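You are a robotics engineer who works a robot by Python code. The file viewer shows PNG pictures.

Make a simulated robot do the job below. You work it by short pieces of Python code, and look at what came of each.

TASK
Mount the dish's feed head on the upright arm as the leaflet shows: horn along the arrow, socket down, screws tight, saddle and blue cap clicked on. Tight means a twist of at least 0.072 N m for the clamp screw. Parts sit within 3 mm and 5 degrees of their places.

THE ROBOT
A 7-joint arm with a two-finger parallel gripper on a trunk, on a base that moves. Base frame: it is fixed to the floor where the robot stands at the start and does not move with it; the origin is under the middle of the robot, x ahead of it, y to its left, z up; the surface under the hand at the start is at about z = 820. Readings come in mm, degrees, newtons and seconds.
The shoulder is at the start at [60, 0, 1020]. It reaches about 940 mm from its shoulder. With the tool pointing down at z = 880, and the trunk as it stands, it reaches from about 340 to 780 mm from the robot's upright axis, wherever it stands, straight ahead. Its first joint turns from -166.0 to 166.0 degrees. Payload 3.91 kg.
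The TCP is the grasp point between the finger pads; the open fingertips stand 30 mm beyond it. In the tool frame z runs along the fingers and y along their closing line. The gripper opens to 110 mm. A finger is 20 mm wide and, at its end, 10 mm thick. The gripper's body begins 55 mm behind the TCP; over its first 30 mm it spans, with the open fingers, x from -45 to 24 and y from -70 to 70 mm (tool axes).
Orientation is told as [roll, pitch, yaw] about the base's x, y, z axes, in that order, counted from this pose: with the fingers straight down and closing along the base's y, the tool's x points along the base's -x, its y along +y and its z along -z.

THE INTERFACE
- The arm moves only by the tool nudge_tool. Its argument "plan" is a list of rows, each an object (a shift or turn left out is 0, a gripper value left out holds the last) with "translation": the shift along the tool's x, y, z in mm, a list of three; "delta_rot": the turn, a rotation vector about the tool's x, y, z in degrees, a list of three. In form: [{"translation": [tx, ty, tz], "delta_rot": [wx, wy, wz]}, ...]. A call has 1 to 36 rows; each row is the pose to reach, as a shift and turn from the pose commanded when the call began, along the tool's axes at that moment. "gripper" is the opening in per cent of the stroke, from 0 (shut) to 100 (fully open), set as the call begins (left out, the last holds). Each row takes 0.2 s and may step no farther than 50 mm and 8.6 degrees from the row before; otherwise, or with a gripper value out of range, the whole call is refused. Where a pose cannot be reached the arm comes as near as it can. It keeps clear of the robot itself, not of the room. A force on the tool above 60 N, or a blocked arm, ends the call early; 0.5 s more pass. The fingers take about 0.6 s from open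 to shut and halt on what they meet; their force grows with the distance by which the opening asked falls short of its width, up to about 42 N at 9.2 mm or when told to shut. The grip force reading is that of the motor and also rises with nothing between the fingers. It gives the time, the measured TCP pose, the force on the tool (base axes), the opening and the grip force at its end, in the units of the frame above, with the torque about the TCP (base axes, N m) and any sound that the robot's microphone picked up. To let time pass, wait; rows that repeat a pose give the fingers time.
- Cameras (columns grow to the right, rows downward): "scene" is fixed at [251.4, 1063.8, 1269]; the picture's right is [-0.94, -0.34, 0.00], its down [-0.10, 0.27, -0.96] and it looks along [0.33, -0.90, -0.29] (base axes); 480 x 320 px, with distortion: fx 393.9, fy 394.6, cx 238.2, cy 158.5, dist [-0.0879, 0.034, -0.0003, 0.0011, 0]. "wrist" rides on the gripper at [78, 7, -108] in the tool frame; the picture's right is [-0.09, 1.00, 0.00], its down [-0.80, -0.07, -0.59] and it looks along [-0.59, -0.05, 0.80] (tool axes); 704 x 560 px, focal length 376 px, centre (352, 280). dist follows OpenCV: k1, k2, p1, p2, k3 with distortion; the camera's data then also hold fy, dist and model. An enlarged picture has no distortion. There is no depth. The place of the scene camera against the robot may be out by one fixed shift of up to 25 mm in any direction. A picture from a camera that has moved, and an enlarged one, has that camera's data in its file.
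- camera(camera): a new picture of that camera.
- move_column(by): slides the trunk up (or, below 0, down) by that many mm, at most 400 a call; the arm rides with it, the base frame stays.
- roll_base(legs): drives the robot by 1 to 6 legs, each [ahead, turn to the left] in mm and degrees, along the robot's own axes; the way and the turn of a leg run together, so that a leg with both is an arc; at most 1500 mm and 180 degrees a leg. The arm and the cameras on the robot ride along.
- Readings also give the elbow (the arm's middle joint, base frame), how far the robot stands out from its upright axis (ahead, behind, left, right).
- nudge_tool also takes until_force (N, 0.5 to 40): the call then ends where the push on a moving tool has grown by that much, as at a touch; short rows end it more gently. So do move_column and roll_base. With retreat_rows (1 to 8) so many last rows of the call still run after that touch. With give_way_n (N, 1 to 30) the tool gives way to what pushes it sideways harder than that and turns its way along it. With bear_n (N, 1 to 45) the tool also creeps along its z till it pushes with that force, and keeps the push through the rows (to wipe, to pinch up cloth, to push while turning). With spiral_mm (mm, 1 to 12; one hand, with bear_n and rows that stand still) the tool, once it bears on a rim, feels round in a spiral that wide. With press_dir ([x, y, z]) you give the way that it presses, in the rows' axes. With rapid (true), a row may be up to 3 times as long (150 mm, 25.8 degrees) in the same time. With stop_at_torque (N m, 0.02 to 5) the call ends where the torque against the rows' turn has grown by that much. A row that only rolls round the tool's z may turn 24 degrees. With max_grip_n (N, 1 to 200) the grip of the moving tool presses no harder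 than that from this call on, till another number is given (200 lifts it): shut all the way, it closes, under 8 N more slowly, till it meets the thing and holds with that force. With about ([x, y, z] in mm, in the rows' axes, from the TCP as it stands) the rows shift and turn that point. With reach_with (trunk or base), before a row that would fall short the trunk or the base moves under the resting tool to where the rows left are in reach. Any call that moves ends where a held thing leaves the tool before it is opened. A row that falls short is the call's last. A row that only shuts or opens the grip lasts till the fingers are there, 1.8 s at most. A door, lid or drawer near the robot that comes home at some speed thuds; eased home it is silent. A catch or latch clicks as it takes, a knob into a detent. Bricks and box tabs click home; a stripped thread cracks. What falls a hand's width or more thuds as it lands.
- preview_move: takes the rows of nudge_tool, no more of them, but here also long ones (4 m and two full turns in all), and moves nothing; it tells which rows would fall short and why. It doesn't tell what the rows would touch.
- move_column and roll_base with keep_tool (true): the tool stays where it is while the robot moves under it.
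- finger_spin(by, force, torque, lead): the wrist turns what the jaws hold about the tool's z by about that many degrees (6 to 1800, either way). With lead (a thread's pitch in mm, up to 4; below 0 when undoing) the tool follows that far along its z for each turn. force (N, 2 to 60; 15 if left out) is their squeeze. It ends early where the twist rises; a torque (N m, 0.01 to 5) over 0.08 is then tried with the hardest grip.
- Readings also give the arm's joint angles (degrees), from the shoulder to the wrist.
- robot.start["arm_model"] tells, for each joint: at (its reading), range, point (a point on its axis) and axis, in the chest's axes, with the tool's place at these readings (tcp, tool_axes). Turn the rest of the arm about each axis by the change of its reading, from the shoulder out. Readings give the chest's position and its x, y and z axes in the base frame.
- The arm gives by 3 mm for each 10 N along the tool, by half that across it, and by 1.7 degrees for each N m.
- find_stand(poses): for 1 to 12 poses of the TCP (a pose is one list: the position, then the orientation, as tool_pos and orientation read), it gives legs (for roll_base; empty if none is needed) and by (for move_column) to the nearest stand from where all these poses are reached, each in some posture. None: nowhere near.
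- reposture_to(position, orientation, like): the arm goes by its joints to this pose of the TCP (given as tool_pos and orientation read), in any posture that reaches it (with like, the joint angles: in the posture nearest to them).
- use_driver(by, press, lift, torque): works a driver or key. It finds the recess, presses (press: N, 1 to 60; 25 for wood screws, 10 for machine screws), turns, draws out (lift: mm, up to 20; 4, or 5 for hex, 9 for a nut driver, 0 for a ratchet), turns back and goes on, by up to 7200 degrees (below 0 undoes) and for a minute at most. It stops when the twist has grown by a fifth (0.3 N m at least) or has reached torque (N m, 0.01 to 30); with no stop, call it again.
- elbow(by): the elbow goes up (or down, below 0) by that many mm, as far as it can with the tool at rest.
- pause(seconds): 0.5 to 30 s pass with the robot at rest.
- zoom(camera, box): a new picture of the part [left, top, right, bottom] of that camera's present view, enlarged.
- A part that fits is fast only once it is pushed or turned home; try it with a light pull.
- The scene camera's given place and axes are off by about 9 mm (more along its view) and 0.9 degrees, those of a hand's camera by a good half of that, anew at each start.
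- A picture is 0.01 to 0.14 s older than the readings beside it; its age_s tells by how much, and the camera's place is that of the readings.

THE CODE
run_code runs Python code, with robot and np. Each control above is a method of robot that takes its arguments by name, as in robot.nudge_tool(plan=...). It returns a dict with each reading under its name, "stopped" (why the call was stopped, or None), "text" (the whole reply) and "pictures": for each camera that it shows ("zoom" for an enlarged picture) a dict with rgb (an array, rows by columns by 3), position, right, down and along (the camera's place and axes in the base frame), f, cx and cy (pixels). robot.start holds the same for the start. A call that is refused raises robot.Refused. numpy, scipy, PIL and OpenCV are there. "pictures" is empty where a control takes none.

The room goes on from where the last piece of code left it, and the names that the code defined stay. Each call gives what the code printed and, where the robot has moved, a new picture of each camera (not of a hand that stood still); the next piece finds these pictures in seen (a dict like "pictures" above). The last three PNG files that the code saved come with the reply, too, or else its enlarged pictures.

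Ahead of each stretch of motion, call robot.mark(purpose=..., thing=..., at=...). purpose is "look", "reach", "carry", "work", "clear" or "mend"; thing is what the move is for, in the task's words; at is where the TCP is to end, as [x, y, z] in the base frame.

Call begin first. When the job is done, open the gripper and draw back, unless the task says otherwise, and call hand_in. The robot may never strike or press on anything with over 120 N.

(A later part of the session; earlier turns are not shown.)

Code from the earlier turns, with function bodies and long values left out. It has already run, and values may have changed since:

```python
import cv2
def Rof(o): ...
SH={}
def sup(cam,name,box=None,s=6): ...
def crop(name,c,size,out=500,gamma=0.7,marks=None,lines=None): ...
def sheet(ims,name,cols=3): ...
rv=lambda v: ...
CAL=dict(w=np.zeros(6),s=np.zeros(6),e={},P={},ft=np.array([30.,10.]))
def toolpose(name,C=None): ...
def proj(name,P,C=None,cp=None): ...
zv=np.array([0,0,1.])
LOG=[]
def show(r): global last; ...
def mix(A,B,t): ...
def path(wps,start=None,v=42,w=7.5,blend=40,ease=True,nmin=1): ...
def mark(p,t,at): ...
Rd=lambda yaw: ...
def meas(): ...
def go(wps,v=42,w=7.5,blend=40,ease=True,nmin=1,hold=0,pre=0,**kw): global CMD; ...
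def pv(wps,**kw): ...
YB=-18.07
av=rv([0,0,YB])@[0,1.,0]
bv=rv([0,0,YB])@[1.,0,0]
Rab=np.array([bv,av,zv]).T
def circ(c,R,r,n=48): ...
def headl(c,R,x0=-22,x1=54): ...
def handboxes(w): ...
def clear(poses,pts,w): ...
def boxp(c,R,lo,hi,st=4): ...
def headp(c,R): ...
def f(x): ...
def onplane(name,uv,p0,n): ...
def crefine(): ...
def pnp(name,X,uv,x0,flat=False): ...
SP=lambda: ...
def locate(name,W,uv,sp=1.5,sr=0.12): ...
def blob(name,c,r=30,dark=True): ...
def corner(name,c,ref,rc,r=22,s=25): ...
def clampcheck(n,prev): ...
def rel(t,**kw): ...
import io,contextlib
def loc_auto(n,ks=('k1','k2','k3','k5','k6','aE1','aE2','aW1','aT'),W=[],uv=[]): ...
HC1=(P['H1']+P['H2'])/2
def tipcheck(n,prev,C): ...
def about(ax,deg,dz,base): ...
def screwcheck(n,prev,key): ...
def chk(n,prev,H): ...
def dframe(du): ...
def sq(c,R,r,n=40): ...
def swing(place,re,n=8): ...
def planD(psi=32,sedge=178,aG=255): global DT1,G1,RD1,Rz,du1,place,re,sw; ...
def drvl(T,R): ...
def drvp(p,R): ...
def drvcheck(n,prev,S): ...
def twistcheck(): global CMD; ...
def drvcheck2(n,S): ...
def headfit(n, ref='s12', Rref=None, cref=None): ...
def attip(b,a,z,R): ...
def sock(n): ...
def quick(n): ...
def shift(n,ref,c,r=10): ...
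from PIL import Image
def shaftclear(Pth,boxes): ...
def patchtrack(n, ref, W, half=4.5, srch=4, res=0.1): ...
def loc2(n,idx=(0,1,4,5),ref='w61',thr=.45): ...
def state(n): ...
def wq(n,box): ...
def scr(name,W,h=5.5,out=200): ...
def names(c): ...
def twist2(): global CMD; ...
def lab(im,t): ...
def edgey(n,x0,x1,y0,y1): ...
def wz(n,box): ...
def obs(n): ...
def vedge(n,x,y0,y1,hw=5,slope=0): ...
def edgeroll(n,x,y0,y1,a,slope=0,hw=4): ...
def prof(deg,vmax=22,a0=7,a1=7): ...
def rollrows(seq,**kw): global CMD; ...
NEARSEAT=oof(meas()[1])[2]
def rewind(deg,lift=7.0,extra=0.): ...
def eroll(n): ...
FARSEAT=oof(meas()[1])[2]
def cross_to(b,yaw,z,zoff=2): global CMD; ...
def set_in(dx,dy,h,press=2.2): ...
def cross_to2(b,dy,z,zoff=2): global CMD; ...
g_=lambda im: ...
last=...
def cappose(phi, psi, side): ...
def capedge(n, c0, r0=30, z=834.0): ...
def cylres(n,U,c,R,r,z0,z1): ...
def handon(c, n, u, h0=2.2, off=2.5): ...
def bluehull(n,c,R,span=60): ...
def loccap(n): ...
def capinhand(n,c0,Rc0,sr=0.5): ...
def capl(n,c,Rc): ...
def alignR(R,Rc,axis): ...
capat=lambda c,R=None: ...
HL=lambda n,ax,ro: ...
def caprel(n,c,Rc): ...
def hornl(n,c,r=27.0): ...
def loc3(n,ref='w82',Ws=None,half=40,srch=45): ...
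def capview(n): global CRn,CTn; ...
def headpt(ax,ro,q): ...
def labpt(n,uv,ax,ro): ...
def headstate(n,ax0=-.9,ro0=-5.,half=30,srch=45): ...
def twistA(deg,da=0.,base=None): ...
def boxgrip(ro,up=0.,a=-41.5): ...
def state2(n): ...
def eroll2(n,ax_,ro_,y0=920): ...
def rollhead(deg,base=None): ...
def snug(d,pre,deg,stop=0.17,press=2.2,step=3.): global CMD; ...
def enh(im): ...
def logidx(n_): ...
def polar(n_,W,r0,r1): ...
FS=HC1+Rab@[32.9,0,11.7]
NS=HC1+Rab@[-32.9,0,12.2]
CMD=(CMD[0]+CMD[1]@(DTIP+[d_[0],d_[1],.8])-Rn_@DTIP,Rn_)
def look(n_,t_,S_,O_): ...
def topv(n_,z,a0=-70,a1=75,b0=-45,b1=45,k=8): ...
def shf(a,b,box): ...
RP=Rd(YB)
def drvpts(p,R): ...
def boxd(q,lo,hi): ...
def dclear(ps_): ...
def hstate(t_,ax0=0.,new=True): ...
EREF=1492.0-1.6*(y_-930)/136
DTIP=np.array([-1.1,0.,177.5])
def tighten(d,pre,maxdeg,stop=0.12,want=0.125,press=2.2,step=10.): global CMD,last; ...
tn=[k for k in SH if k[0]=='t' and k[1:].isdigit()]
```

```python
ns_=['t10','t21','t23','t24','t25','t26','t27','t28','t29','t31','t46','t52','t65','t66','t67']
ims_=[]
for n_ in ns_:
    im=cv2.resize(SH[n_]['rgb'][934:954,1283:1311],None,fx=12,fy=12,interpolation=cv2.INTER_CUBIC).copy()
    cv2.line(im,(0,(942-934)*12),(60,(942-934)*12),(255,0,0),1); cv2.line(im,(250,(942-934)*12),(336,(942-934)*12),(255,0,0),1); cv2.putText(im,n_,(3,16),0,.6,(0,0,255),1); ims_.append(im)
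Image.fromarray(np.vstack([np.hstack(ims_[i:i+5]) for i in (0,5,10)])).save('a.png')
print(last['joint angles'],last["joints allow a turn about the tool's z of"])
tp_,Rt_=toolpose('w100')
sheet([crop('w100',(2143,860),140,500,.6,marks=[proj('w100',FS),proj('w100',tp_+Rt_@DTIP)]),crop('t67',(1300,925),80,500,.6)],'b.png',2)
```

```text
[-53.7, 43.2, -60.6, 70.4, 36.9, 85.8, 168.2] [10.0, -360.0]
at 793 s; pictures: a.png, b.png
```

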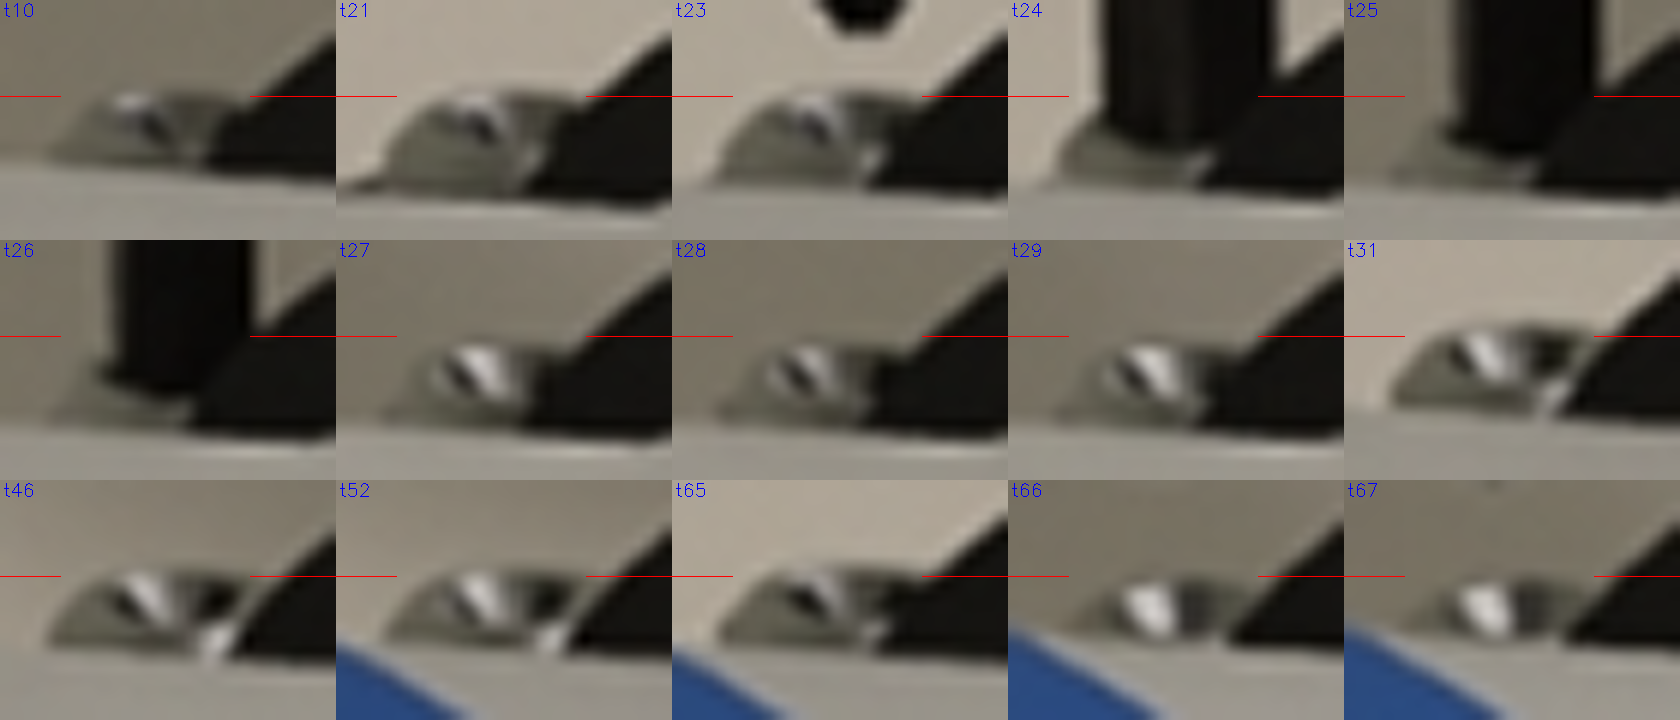

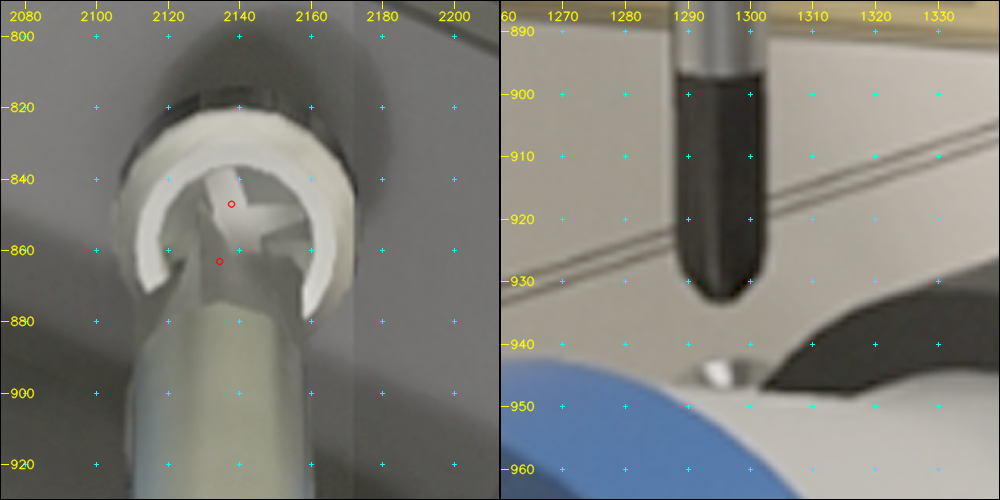

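```python
FS=HC1+Rab@[32.9,0,11.3]; NS=HC1+Rab@[-32.9,0,12.4]
d_=np.array([-0.8,0.6,0.])
pl=[dict(translation=[float(x) for x in d_],delta_rot=[0,0,float(a)]) for a in prof(-183,a0=10,a1=9)]
mark('mend','far clamp screw',attip(32.9,0,15.7,Rd(13))[0])
r=show(robot.nudge_tool(plan=pl,about=[float(x) for x in DTIP])); CMD=meas()
look('w102','t68',FS,NS); hstate('t68',-2,False)
```

```text
t: 795.3
tool_pos: [599.1, 212.9, 1172.7]
orientation: [0.1, 0.1, 13.0]
force: [0.4, 0.2, -0.1]
ft_torque: [0.0, -0.02, 0.01]
width: 32.9
grip_force: 42.2
joint angles: [-34.9, 32.7, -22.3, 70.5, 12.2, 79.2, 0.6]
elbow: [261.0, 121.3, 1408.7]
joints allow a turn about the tool's z of: [190.0, -190.0]
robot x, y, heading: [1.6, -2.4, 0.2]
chest position: [-0.3, -0.4, 1109.2]
t68 t 795.3 socket edge 1441.85 far top 942.27 near top 972.12
(1.82, 0.05, [1492.3, 1493.6])
tip [33.69 -1.4  16.62] [array([2146.8 ,  850.65]), array([2408.5 ,  323.52])]
t68 t 795.3 axial -2.03 roll 1.82 (res 0.05) edge 1492.62 k -1.47
at 795 s; pictures: scene, wrist, b.png
```

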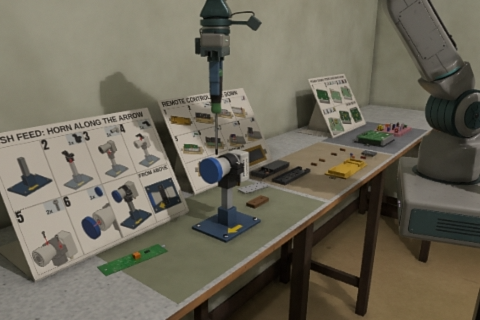

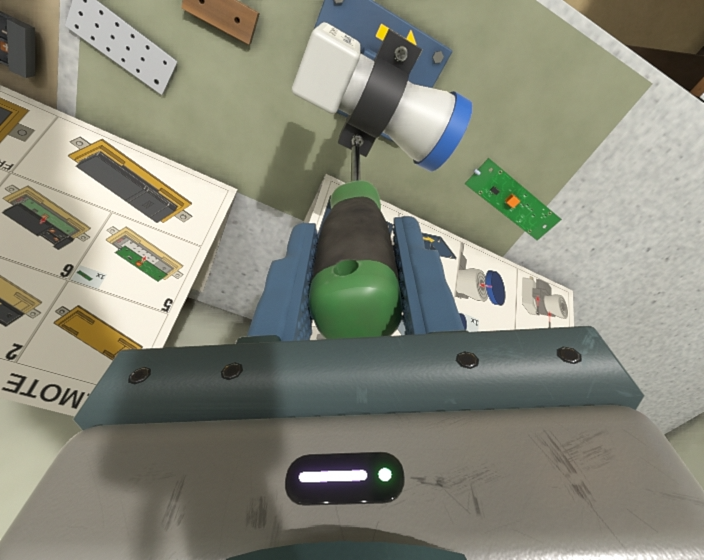

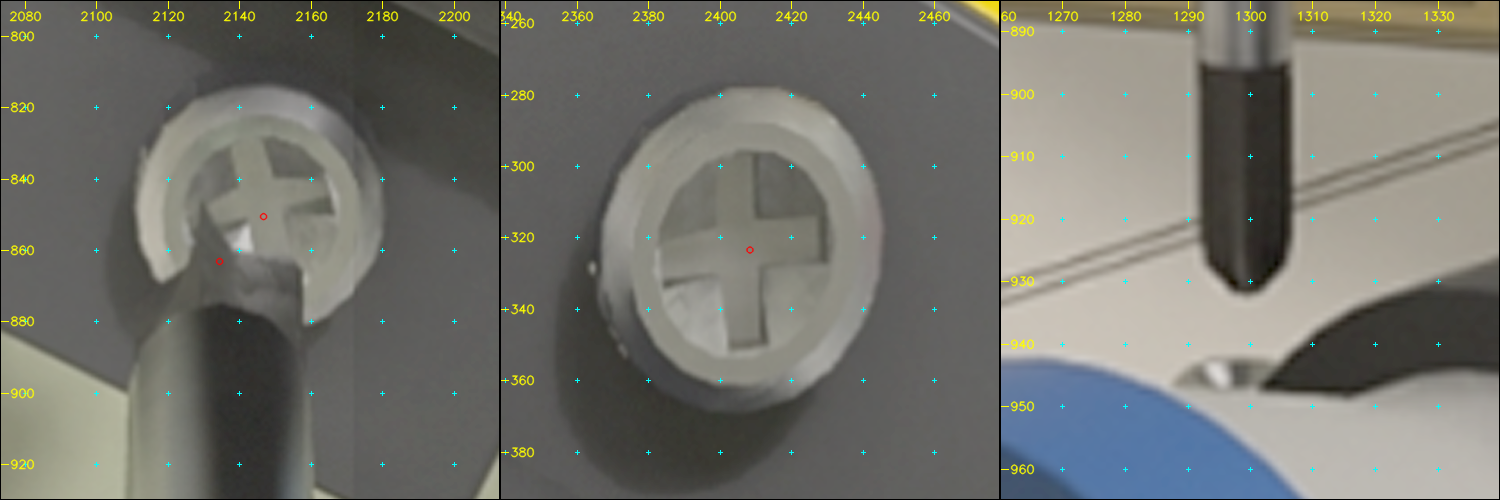

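```python
def tighten(d,pre,fast,maxdeg,stop=0.12,want=0.15,press=2.2,step=6.):
    global CMD,last
    ab=[float(x) for x in DTIP]; dx,dy,h=[float(x) for x in d]; zi=h+3.3+press; out=[]
    A=(list(3+prof(fast,vmax=21,a0=8,a1=7)) if fast>0 else []); a0=A[-1] if A else 3
    A+=list(np.arange(a0+step,maxdeg+.1,step))
    seq=([(h*.45,pre*.6),(h-1.2,pre),(h+1.5,pre),(zi-1,pre),(zi,pre+3)]+[(zi+a*.8/360,pre+a) for a in A])[:36]
    r=robot.nudge_tool(plan=[dict(translation=[dx,dy,float(z)],delta_rot=[0,0,float(a)]) for z,a in seq],about=ab,stop_at_torque=stop); out.append(r)
    for it in range(3):
        room=r["joints allow a turn about the tool's z of"][0]
        if r['ft_torque'][2]>=want-.01 or room<20: break
        dz=max(0,(7-r['force'][2])*.3)
        r=robot.nudge_tool(plan=[dict(translation=[0,0,float(dz)],delta_rot=[0,0,float(a)]) for a in np.arange(1,min(room-8,45),3.)],about=ab,stop_at_torque=float(max(.06,want-max(0,r['ft_torque'][2])))); out.append(r)
    out.append(robot.nudge_tool(plan=[dict(translation=[0,0,-z],delta_rot=[0,0,-a]) for z,a in ((3.,1.5),(7.,2.),(10.,2.))],about=ab))
    for r in out:
        LOG.append({k:v for k,v in r.items() if k!='pictures'}); last=r
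        print(r['t'],'tip',((np.array(r['tool_pos'])+Rof(r['orientation'])@DTIP-HC1)@Rab).round(1),'yaw',r['orientation'][2],'F',r['force'],'T',r['ft_torque'],r['stopped'],[l for l in r['text'].split('\n') if 'heard' in l])
    CMD=meas()
mark('mend','far clamp screw',attip(32.9,0,8.,Rd(-26))[0])
tighten([0.15,1.4,5.3],0,0,165)
hstate('t69',-2)
look('w103','t70',FS,NS); hstate('t70',-2,False)
```

```text
797.3 tip [32.9  0.1  9.1] yaw 4.6 F [-0.5, -0.1, 0.6] T [-0.03, -0.03, 0.06] stopped in row 8: the torque grew by the amount asked; the commanded pose is now the measured one []
798.4 tip [32.5 -0.9  8.9] yaw 1.1 F [-0.8, 0.4, 0.8] T [0.0, 0.0, 0.01] stopped in row 4: the torque grew by the amount asked; the commanded pose is now the measured one []
799.3 tip [33.5 -0.5  8.1] yaw 0.6 F [0.0, -0.5, 0.1] T [-0.01, -0.03, 0.11] stopped in row 3: the torque grew by the amount asked; the commanded pose is now the measured one []
800.1 tip [33.9 -0.3  8.1] yaw 0.2 F [0.0, 0.0, 0.4] T [-0.03, 0.02, 0.2] stopped in row 2: the torque grew by the amount asked; the commanded pose is now the measured one []
801.0 tip [34.9 -0.3 18.5] yaw 2.3 F [0.5, -0.6, -1.0] T [0.0, 0.0, 0.01] None []
t69 t 801.0 axial -2.51 roll 2.93 (res 0.06) edge 1493.32 k -1.47
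t70 t 801.0 socket edge 1444.97 far top 942.28 near top 971.50
(2.93, 0.07, [1492.6, 1496.0])
tip [34.16  1.69 18.03] [array([2124.67,  834.13]), array([2285.71,  260.58])]
t70 t 801.0 axial -2.58 roll 2.93 (res 0.07) edge 1493.42 k -1.47
at 802 s; pictures: scene, wrist, b.png
```

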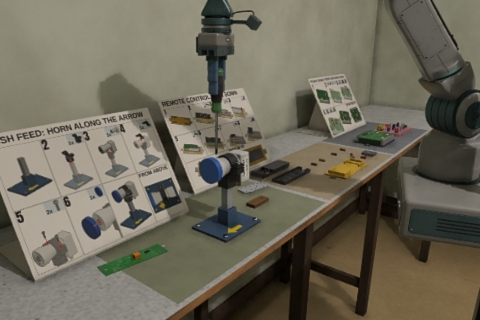

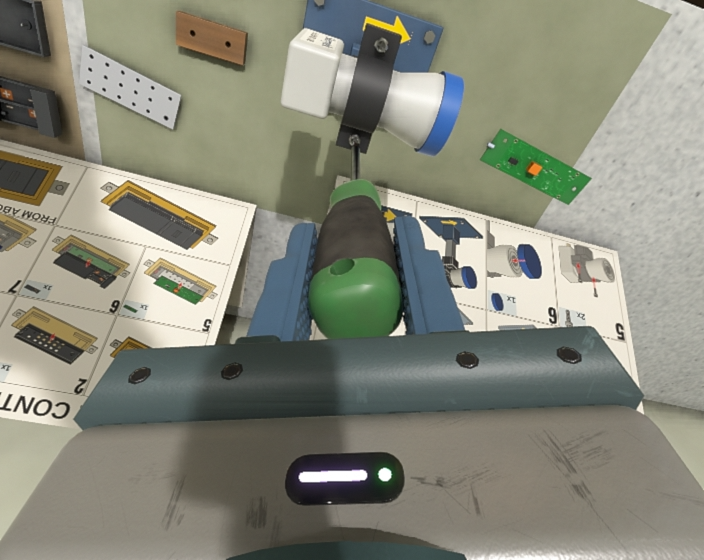

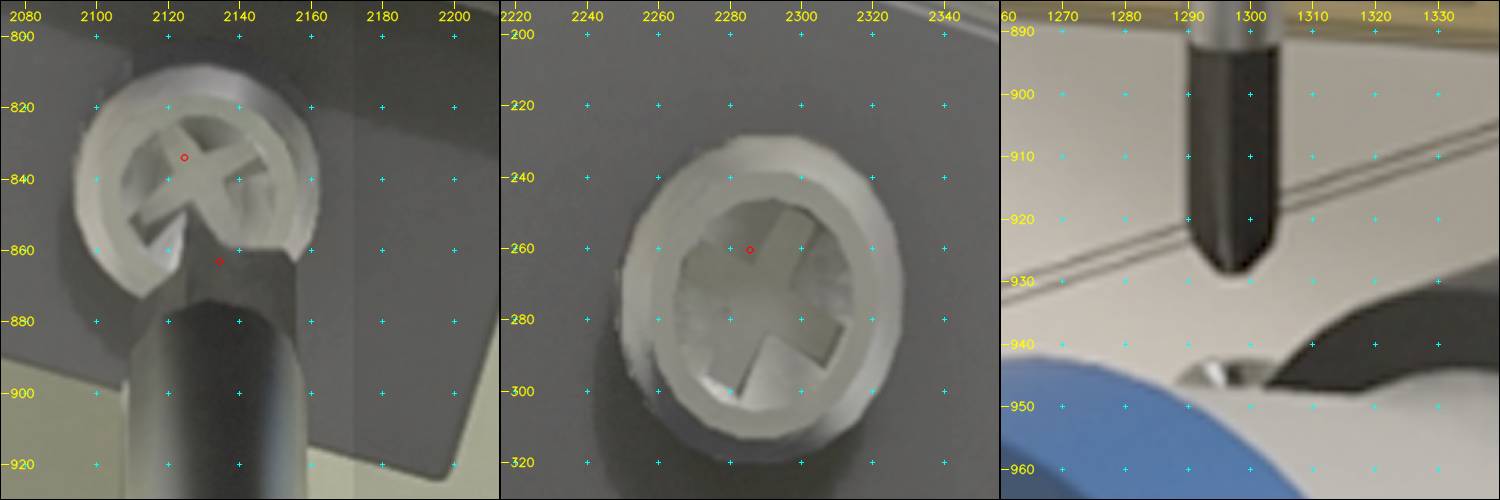

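```python
wn=[k for k in SH if k[0]=='w' and k[1:].isdigit() and 49<=int(k[1:])<=61]
print([(n_,logidx(n_)) for n_ in wn])
sel=wn[:13]+['w74','w102','w103']
rows_=[]
for grp in (sel[:8],sel[8:]):
    for W_ in (NS,FS): rows_.append(np.hstack([scr(n_,W_,8,220) for n_ in grp]))
Image.fromarray(np.vstack(rows_).astype(np.uint8)).save('cmp.png')
```

```text
[('w49', 62), ('w50', 63), ('w51', 64), ('w52', 65), ('w53', 67), ('w54', 69), ('w55', 70), ('w56', 71), ('w60', 79), ('w61', 80)]
Traceback (most recent call last):
  File "code233", line 7, in <module>
    Image.fromarray(np.vstack(rows_).astype(np.uint8)).save('cmp.png')
                    ~~~~~~~~~^^^^^^^
ValueError: all the input array dimensions except for the concatenation axis must match exactly, but along dimension 1, the array at index 0 has size 1760 and the array at index 2 has size 1100
at 802 s; pictures: none, as the robot has not moved
```

```python
sel=['w51','w52','w53','w54','w55','w56','w60','w67','w68','w74','w102','w103']
rows_=[]
for grp in (sel[:6],sel[6:]):
    for W_ in (NS,FS): rows_.append(np.hstack([scr(n_,W_,8,280) for n_ in grp]))
Image.fromarray(np.vstack(rows_).astype(np.uint8)).save('cmp.png')
sheet([crop(n_,(2120,1620),600,300,.6) for n_ in ('w50','w52','w53','w56','w67','w69','w74','w92','w102')]+[crop('w103',(2135,880),120,300,.6)],'b.png',5)
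```

```text
at 802 s; pictures: cmp.png, b.png
```

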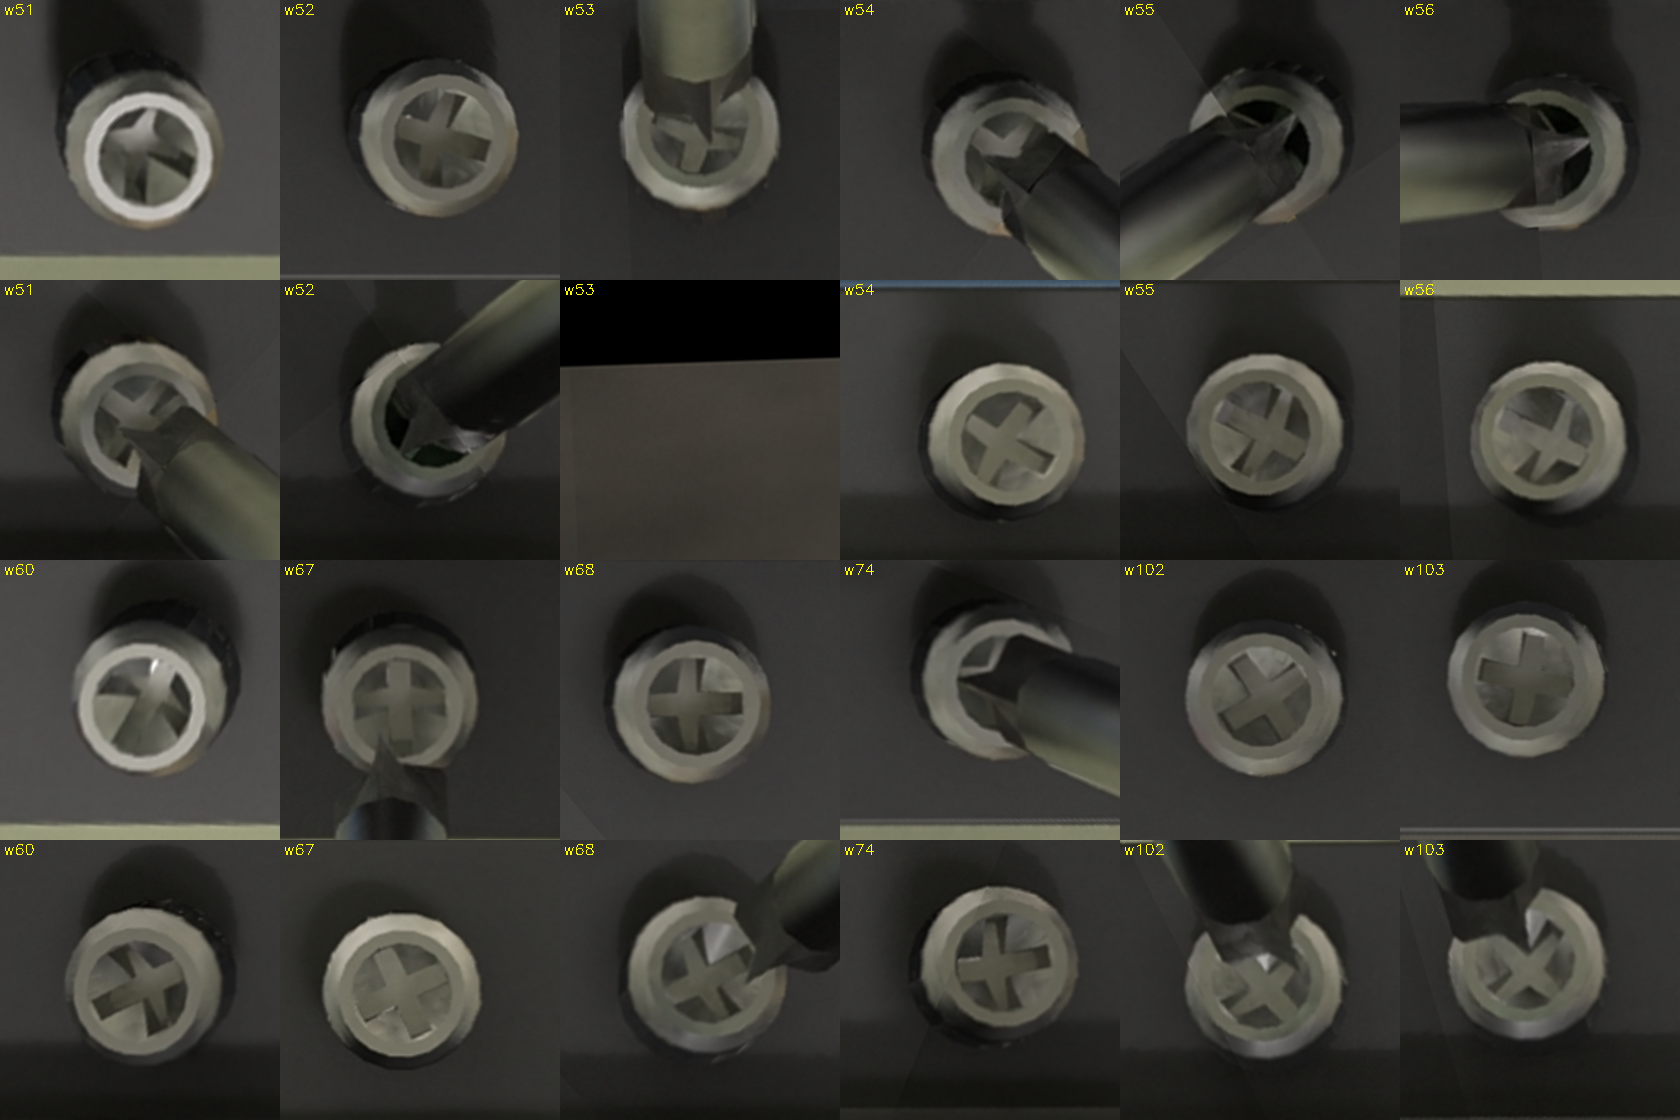

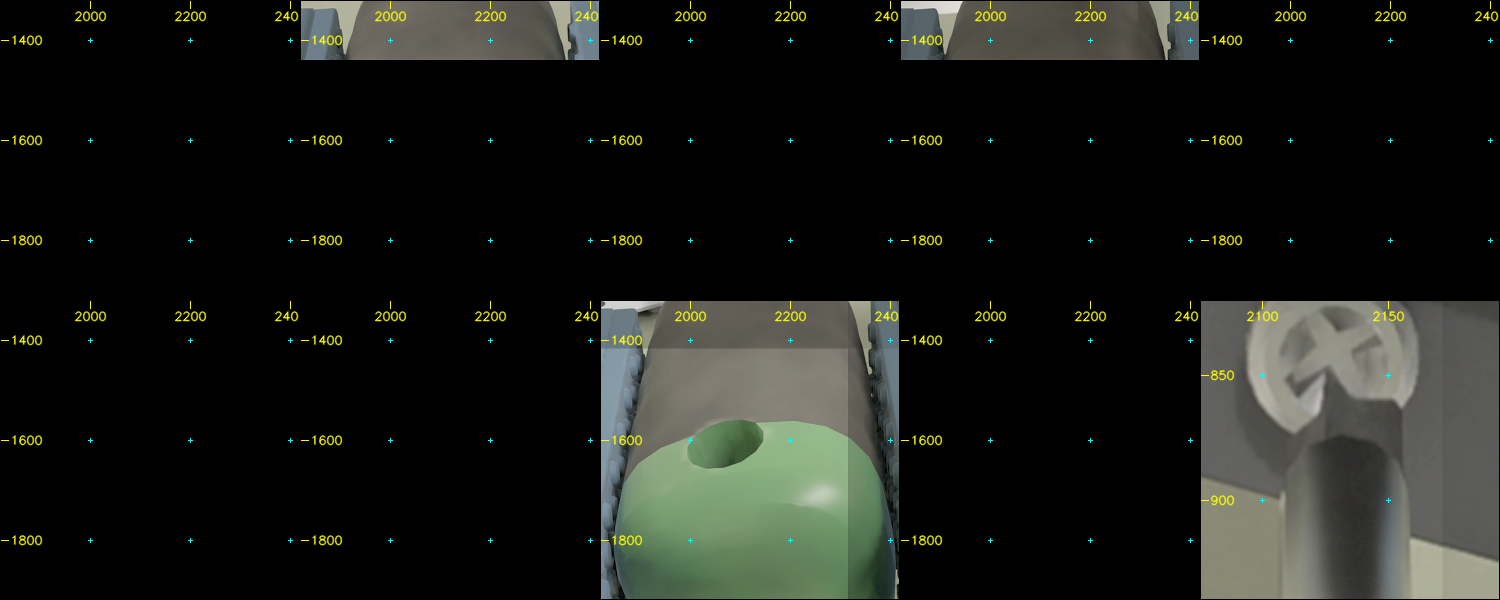

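```python
DTIP=np.array([-1.1,-0.3,177.5])
RL=rv(av*(-4.0))@Rd(YB+90)
print('lean check: handle b',((attip(-29,-34,-55,RL)[0]-HC1)@Rab).round(1))
wP=[attip(39,-4,30,Rd(0)),attip(36,-84,24,Rd(-10)),attip(0,-88,-60,RP),attip(0,-79,-101,RP)]
wS=[attip(0,-87,-98,RP),attip(-44,-82,-57,mix((zv,RP),(zv,RL),.5)[1]),attip(-44,-36,-55,RL),attip(-32.5,-34,-55,RL)]
BXS=[((-25,-60.5,-50),(23,-20,22)),((-25,-14,-25),(25,14,26)),((-43,-14,-25),(43,14,8)),((-32,18,-32),(32,70,32))]
d1_=dclear(path(wP,CMD,v=6,w=2,blend=22)); d2_=dclear(path(wS,(wP[-1][0]+5*av,RP),v=6,w=3,blend=18)); print(d1_,d2_)
pv(wP+wS,v=24,blend=20)
print([proj('t70',wS[-1][0]+RL@(DTIP-[0,0,s_])+6*bv).round(0) for s_ in (10,75,95)])
```

```text
lean check: handle b [-41.7 -35.1 122. ]
[ 7.   8.5  9.9 10.4 11.1 13.4 13.  12.6 12.3 11.9 11.6 11.2 11.8 14.  16.9 19.5 21.1 21.6 21.6 21.7 21.9 22.2 22.4 22.7 23.  23.2 23.4 23.5 21.  17.5 14.7
 12.7 11.   9.2  7.6  6.3  5.5  5.1] [ 2.4  7.  11.1 12.  12.  11.6 11.4 11.2 11.1 10.9 10.9 11.3 12.1 13.6 15.5 17.2 18.5 19.3 19.5 19.2 18.4 17.6 16.6 16.  15.8 15.8 15.8 15.9 15.9 15.9 15.6
 14.6 10.5  6.7  4.7]
24 every row is in reach
[array([1467., 1086.]), array([1479.,  934.]), array([1482.,  886.])]
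at 804 s; pictures: scene, wrist
```

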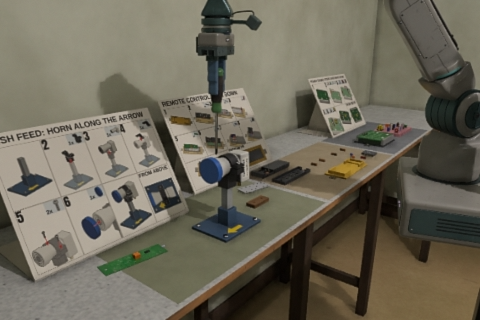

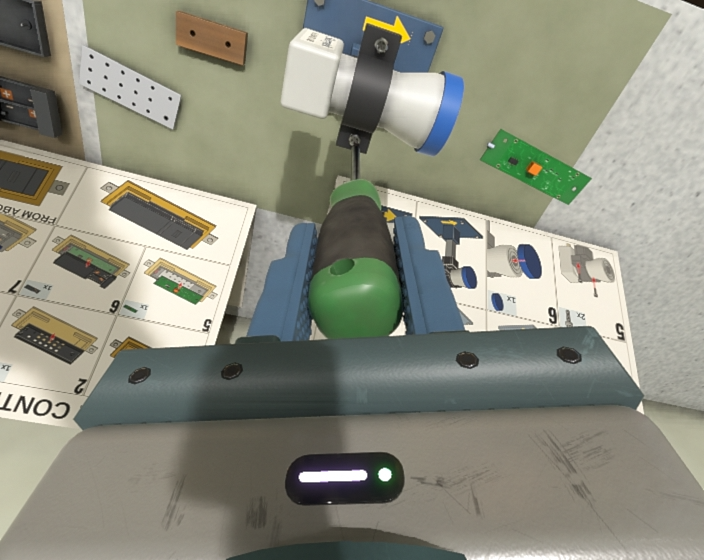

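```python
wS=[attip(0,-87,-98,RP),attip(-44,-82,-57,mix((zv,RP),(zv,RL),.5)[1]),attip(-44,-33,-55,RL),attip(-32.5,-29.5,-55,RL)]
P0_=wP[-1]
mark('mend','feed head, to centre it in the clamp',P0_[0]+9*av)
r=go(wP,v=22,blend=22)
s_=11.5; hist=[]
with contextlib.redirect_stdout(io.StringIO()):
    r=go([(P0_[0]+s_*av,RP)],v=3,blend=1); axp=-2.55; rop=2.9
    def hs2(t_,ax,ro):
        quick(t_)
        for it in range(2):
            ro,res,(e0,e1)=eroll2(t_,ax,ro,y0=930)
            y=proj(t_,headpt(ax,0,[-21.3,-56.6,0]))[1]; ax=-1.35-(e0+(e1-e0)*(y-930)/136-EREF)/1.473
        return float(ax),ro,res
    for it in range(60):
        ax_,rop,res_=hs2('tt',axp,rop); v_=ax_-axp; axp=ax_; hist.append((round(s_,1),round(ax_,2),rop,res_,round(float(np.array(last['force'])@av),1),last['t']))
        if ax_+max(0,min(v_,.5))>0.5 or s_>25: break
        if v_<0.12:
            s_+=float(np.clip(0.6*(1.-ax_),.8,2.)); r=go([(P0_[0]+s_*av,RP)],v=3,blend=1,ease=False)
    mark('mend','feed head, to turn it plumb',wS[-1][0])
r=go(wS,v=22,w=8,blend=18,hold=1)
print(hist); print(hs2('t71',axp,rop))
sup('wrist','w104',[200,60,440,280]); CAL['e']['w104']=np.zeros(6)
sheet([crop('w104',(2000,1000),700,700,.6),crop('t71',(1400,1000),260,700,.6)],'b.png',2)
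Image.fromarray(np.hstack([scr(n_,FS,8,300) for n_ in ['w103','w104']]).astype(np.uint8)).save('cmp.png')
```

```text
rows 12
t: 807.1
tool_pos: [542.4, 149.1, 1056.3]
orientation: [0.2, 0.3, -17.9]
force: [0.6, -0.1, -1.6]
ft_torque: [0.02, 0.0, 0.01]
width: 33.1
grip_force: 41.6
joint angles: [-36.7, 27.6, -25.7, 100.0, 14.4, 55.7, 23.3]
elbow: [235.9, 109.2, 1429.7]
joints allow a turn about the tool's z of: [190.0, -260.0]
robot x, y, heading: [1.6, -2.4, 0.2]
chest position: [-0.4, -0.5, 1109.2]
aim [ 542.82  151.03 1055.86] [  0.     0.   -18.07] meas [ 541.66  150.22 1056.73] [  0.17   0.23 -17.93]
rows 16
t: 816.5
tool_pos: [515.4, 209.2, 1101.2]
orientation: [-4.1, -0.4, 71.8]
force: [0.7, -0.5, -1.4]
ft_torque: [-0.02, 0.01, 0.02]
width: 32.9
grip_force: 42.0
joint angles: [-32.8, 20.9, -8.8, 99.8, 0.7, 56.3, -47.5]
elbow: [206.5, 84.0, 1450.8]
joints allow a turn about the tool's z of: [270.0, -170.0]
robot x, y, heading: [1.6, -2.4, 0.2]
chest position: [-0.3, -0.3, 1108.7]
aim [ 515.83  210.44 1101.41] [-4.    0.   71.93] meas [ 515.46  209.82 1101.24] [-4.14 -0.42 71.79]
[(11.5, -2.36, 3.3, 0.06, -7.0, 808.5), (11.5, -2.36, 3.3, 0.07, -7.0, 808.5), (13.5, -2.24, 3.5, 0.07, -10.1, 808.9), (13.5, -2.24, 3.5, 0.06, -10.1, 808.9), (15.4, -2.1, 3.74, 0.05, -12.4, 809.5), (15.4, -2.1, 3.74, 0.05, -12.4, 809.5), (17.3, -1.95, 3.9, 0.06, -16.3, 809.9), (17.3, -1.95, 3.91, 0.07, -16.3, 809.9), (19.1, -1.8, 4.06, 0.06, -17.5, 810.4), (19.1, -1.8, 4.06, 0.06, -17.5, 810.4), (20.7, -1.36, 4.37, 0.06, -20.6, 811.1), (20.7, -1.36, 4.37, 0.06, -20.6, 811.1), (22.2, -1.09, 4.54, 0.05, -20.1, 811.5), (22.2, -1.09, 4.53, 0.05, -20.1, 811.5), (23.4, -0.81, 4.69, 0.05, -21.6, 811.9), (23.4, -0.81, 4.69, 0.06, -21.6, 811.9), (24.5, -0.51, 4.79, 0.04, -22.3, 812.2), (24.5, -0.46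, 4.85, 0.05, -22.3, 812.2), (25.4, -0.03, 4.95, 0.04, -23.3, 812.8)]
(0.2743419049772269, 4.85, 0.15)
at 817 s; pictures: scene, wrist, b.png, cmp.png
```

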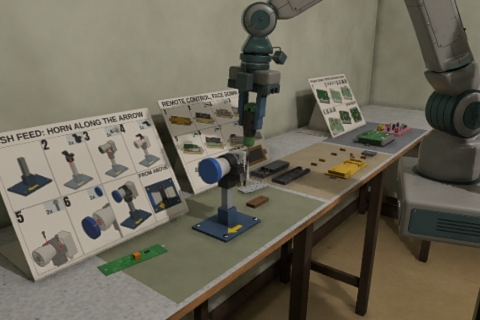

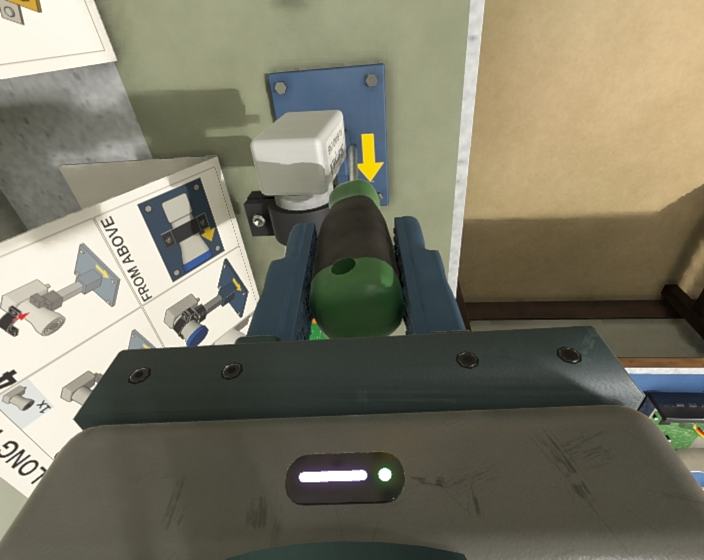

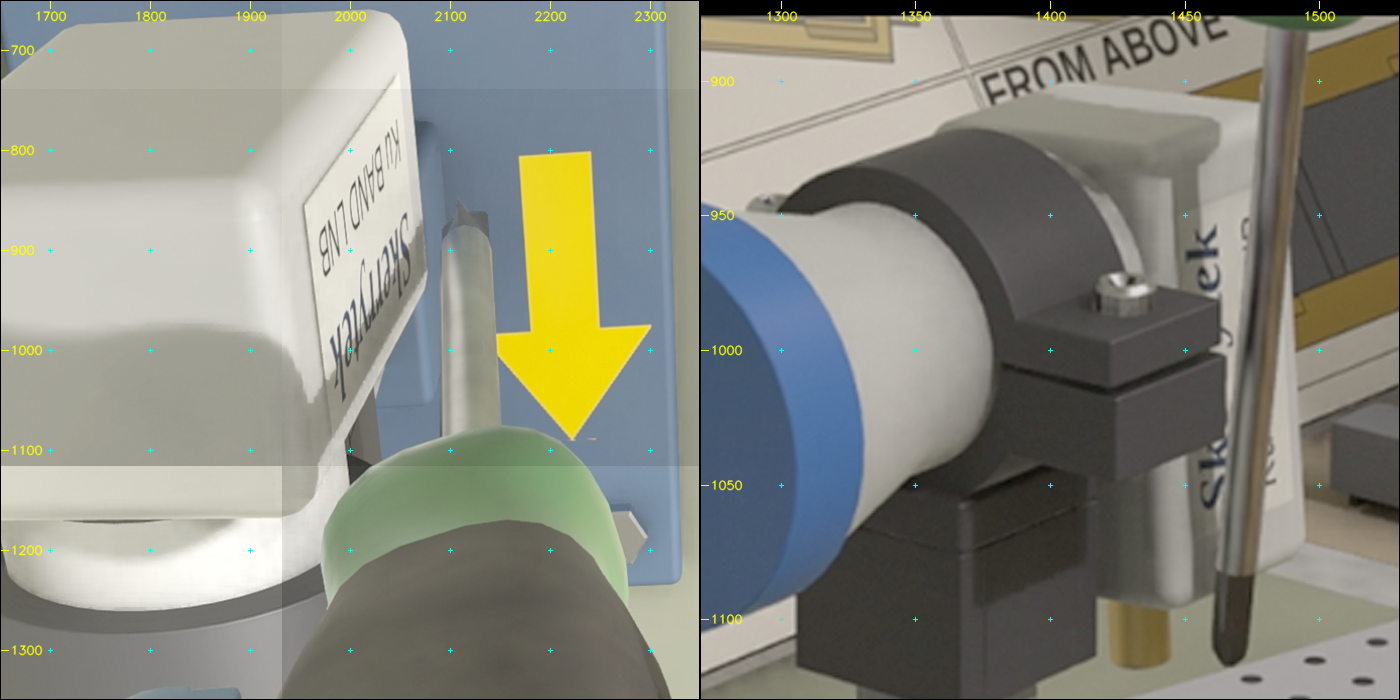

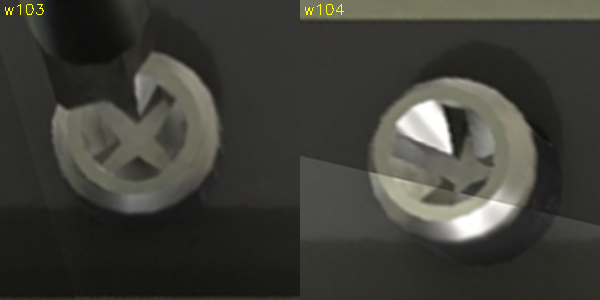

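```python
sn_=['s%d'%i for i in range(50,64) if 's%d'%i in SH]
print([(n_,logidx(n_)) for n_ in sn_])
def zc(n_,x0,y0,w,h,yl,k=12):
    im=cv2.resize(SH[n_]['rgb'][y0:y0+h,x0:x0+w],None,fx=k,fy=k,interpolation=cv2.INTER_CUBIC).astype(float)
    im=np.clip(im*170/np.percentile(im,97),0,255).astype(np.uint8).copy()
    cv2.line(im,(0,(yl-y0)*k),(40,(yl-y0)*k),(255,0,0),1); cv2.line(im,(w*k-60,(yl-y0)*k),(w*k,(yl-y0)*k),(255,0,0),1); cv2.putText(im,n_,(3,16),0,.6,(255,255,0),1); return im
L_=(sn_+['t1','t10','t27','t46','t65','t67','t70','t71'])[-20:]
A_=[np.vstack([zc(n_,1283,934,34,18,942,8),zc(n_,1410,964,34,30,973,8)]) for n_ in L_]
while len(A_)%7: A_.append(A_[0]*0)
Image.fromarray(np.vstack([np.hstack(A_[i:i+7]) for i in range(0,len(A_),7)])).save('a.png')
for n_ in L_: print(n_,'far %.2f'%edgey(n_,1298,1301,934,945),'near %.2f'%edgey(n_,1424,1427,965,977))
import glob
print(len(glob.glob('*.png')), sorted(glob.glob('*.png'))[:5])
```

```text
[('s50', 15), ('s51', 15), ('s52', 15), ('s53', 15), ('s54', 69), ('s55', 70), ('s56', 71), ('s57', 72), ('s58', 73), ('s59', 15), ('s60', 15), ('s61', 15), ('s63', 15)]
s51 far 939.83 near 973.43
s52 far 941.00 near 973.40
s53 far 941.22 near 973.44
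s54 far 942.96 near 970.51
s55 far 942.81 near 975.15
s56 far 942.74 near 972.03
s57 far 942.76 near 972.49
s58 far 942.71 near 972.15
s59 far 942.55 near 971.89
s60 far 942.60 near 972.25
s61 far 942.60 near 972.29
s63 far 938.69 near 972.59
t1 far 941.42 near 973.35
t10 far 941.77 near 971.86
t27 far 942.61 near 969.86
t46 far 941.94 near 973.14
t65 far 941.42 near 972.74
t67 far 942.31 near 971.93
t70 far 942.49 near 971.51
t71 far 942.19 near 971.83
4 ['a.png', 'b.png', 'c.png', 'cmp.png']
at 817 s; pictures: a.png
```

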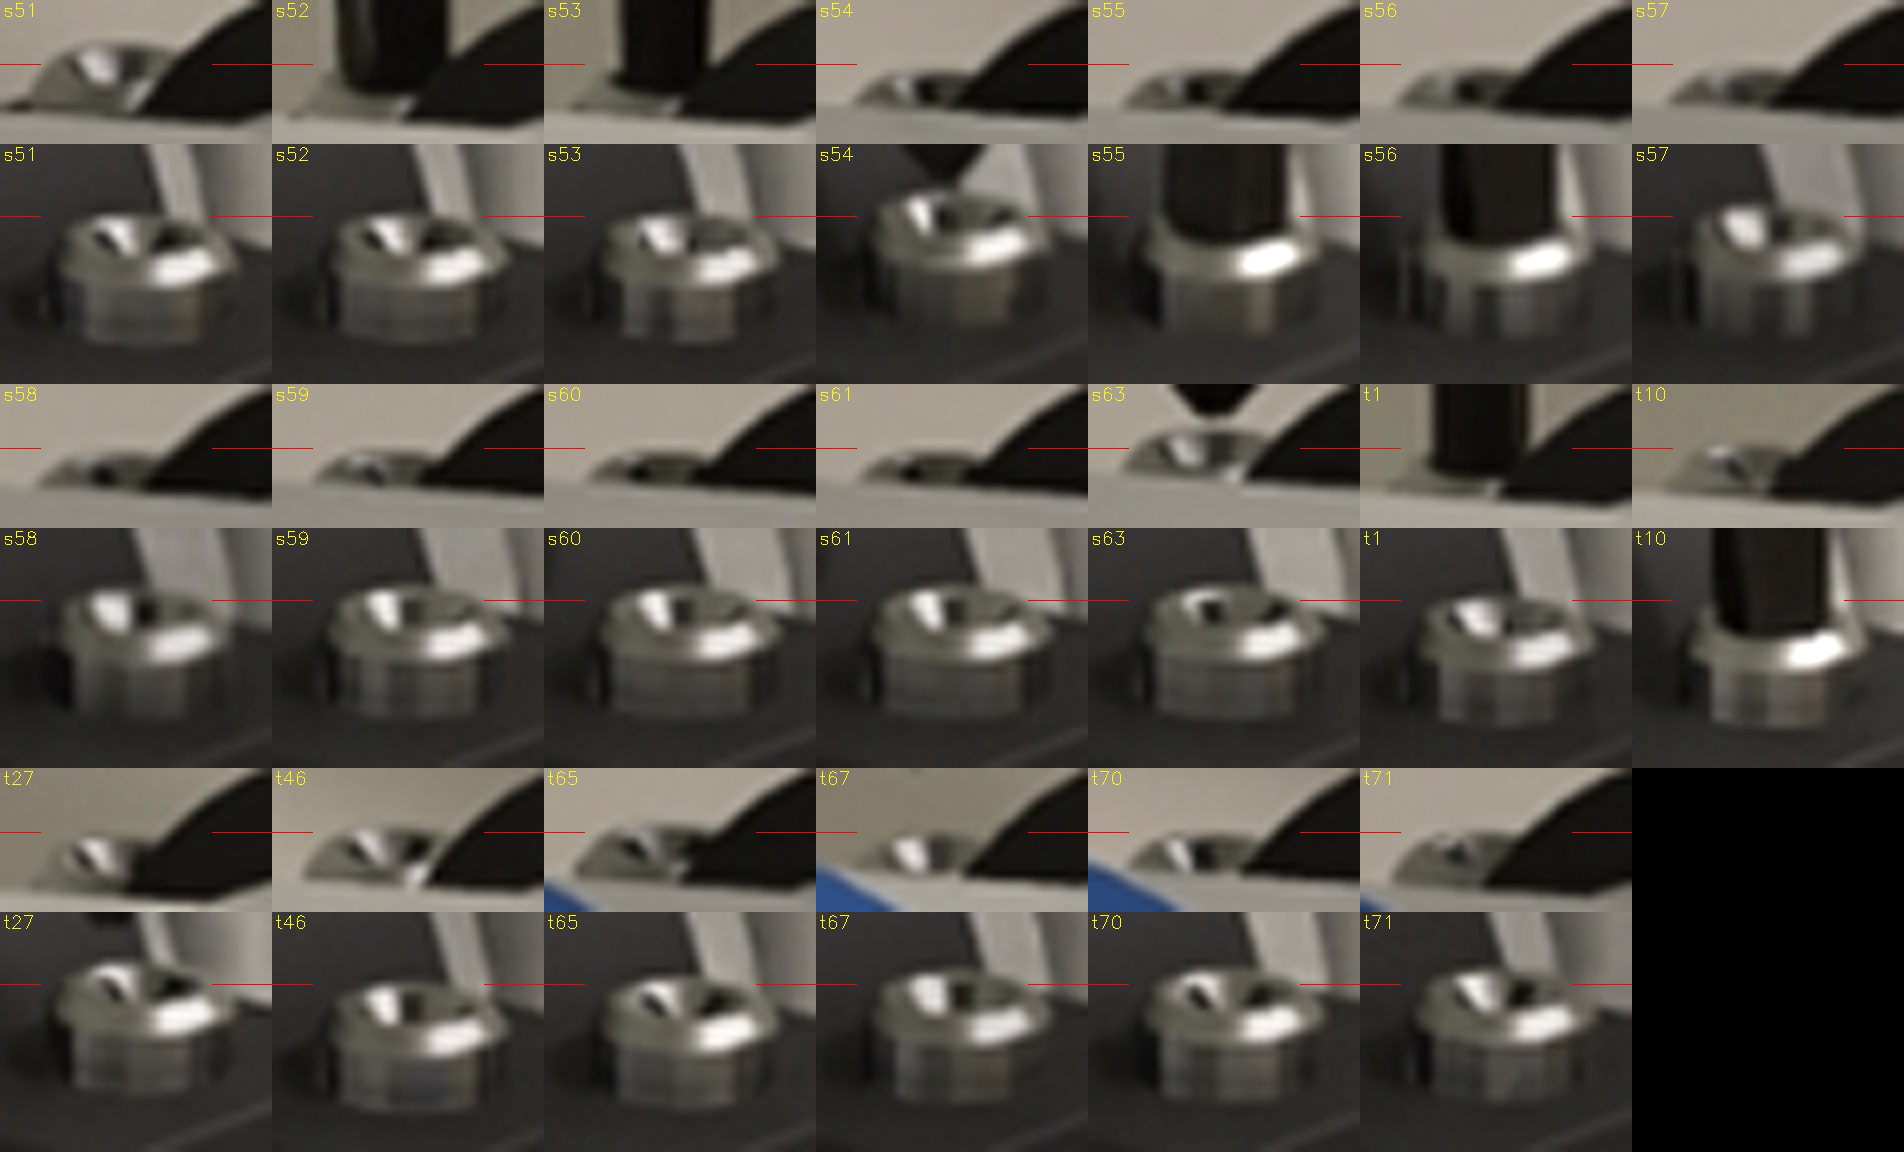

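```python
DTIP=np.array([-1.5,-2.35,178.])
NS=HC1+Rab@[-32.9,0,12.4]
wN=[attip(-42,-32,-40,rv(av*(-3))@Rd(80)),attip(-42,-28,30,Rd(125)),attip(-35,0,32,Rd(152)),attip(-32.9,0,18,Rd(160))]
print(dclear(path(wN,CMD,v=5,w=3,blend=14)))
mark('mend','near clamp screw',wN[-1][0])
r=go(wN,v=20,w=8,blend=14,hold=1)
look('w105','t72',NS,FS); print(hs2('t72',.3,4.9))
Image.fromarray(np.hstack([scr('w105',W_,8,400) for W_ in (NS,FS)]).astype(np.uint8)).save('cmp.png')
```

```text
[ 3.7  6.1  9.2 11.6 13.  13.6 13.4 12.9 12.6 12.2 11.9 11.6 11.4 11.2 11.2 12.5 13.8 13.8 14.1 14.5 14.4 13.2 11.9 11.  10.4  9.8  9.   7.8  6.3  5.4  4.9
  4.7]
rows 14
t: 819.6
tool_pos: [536.2, 231.8, 1175.4]
orientation: [-0.2, 0.2, 160.0]
force: [-0.3, 0.1, -1.3]
ft_torque: [0.02, -0.01, -0.03]
width: 32.9
grip_force: 41.3
joint angles: [-21.7, 23.0, 6.0, 83.7, -2.5, 73.2, -132.2]
elbow: [226.4, 73.2, 1440.9]
joints allow a turn about the tool's z of: [350.0, -40.0]
robot x, y, heading: [1.6, -2.4, 0.2]
chest position: [-0.4, -0.3, 1108.7]
aim [ 537.61  233.   1175.36] [  0.   0. 160.] meas [ 536.26  231.96 1175.56] [ -0.24   0.22 160.02]
t72 t 819.6 socket edge 1444.62 far top 942.08 near top 971.74
(5.04, 0.1, [1487.1, 1494.7])
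tip [-33.13  -0.55  18.27] [array([2112.5 ,  852.17]), array([2047.45,  259.55])]
(0.3571363699284804, 5.02, 0.05)
at 820 s; pictures: scene, wrist, b.png, cmp.png
```

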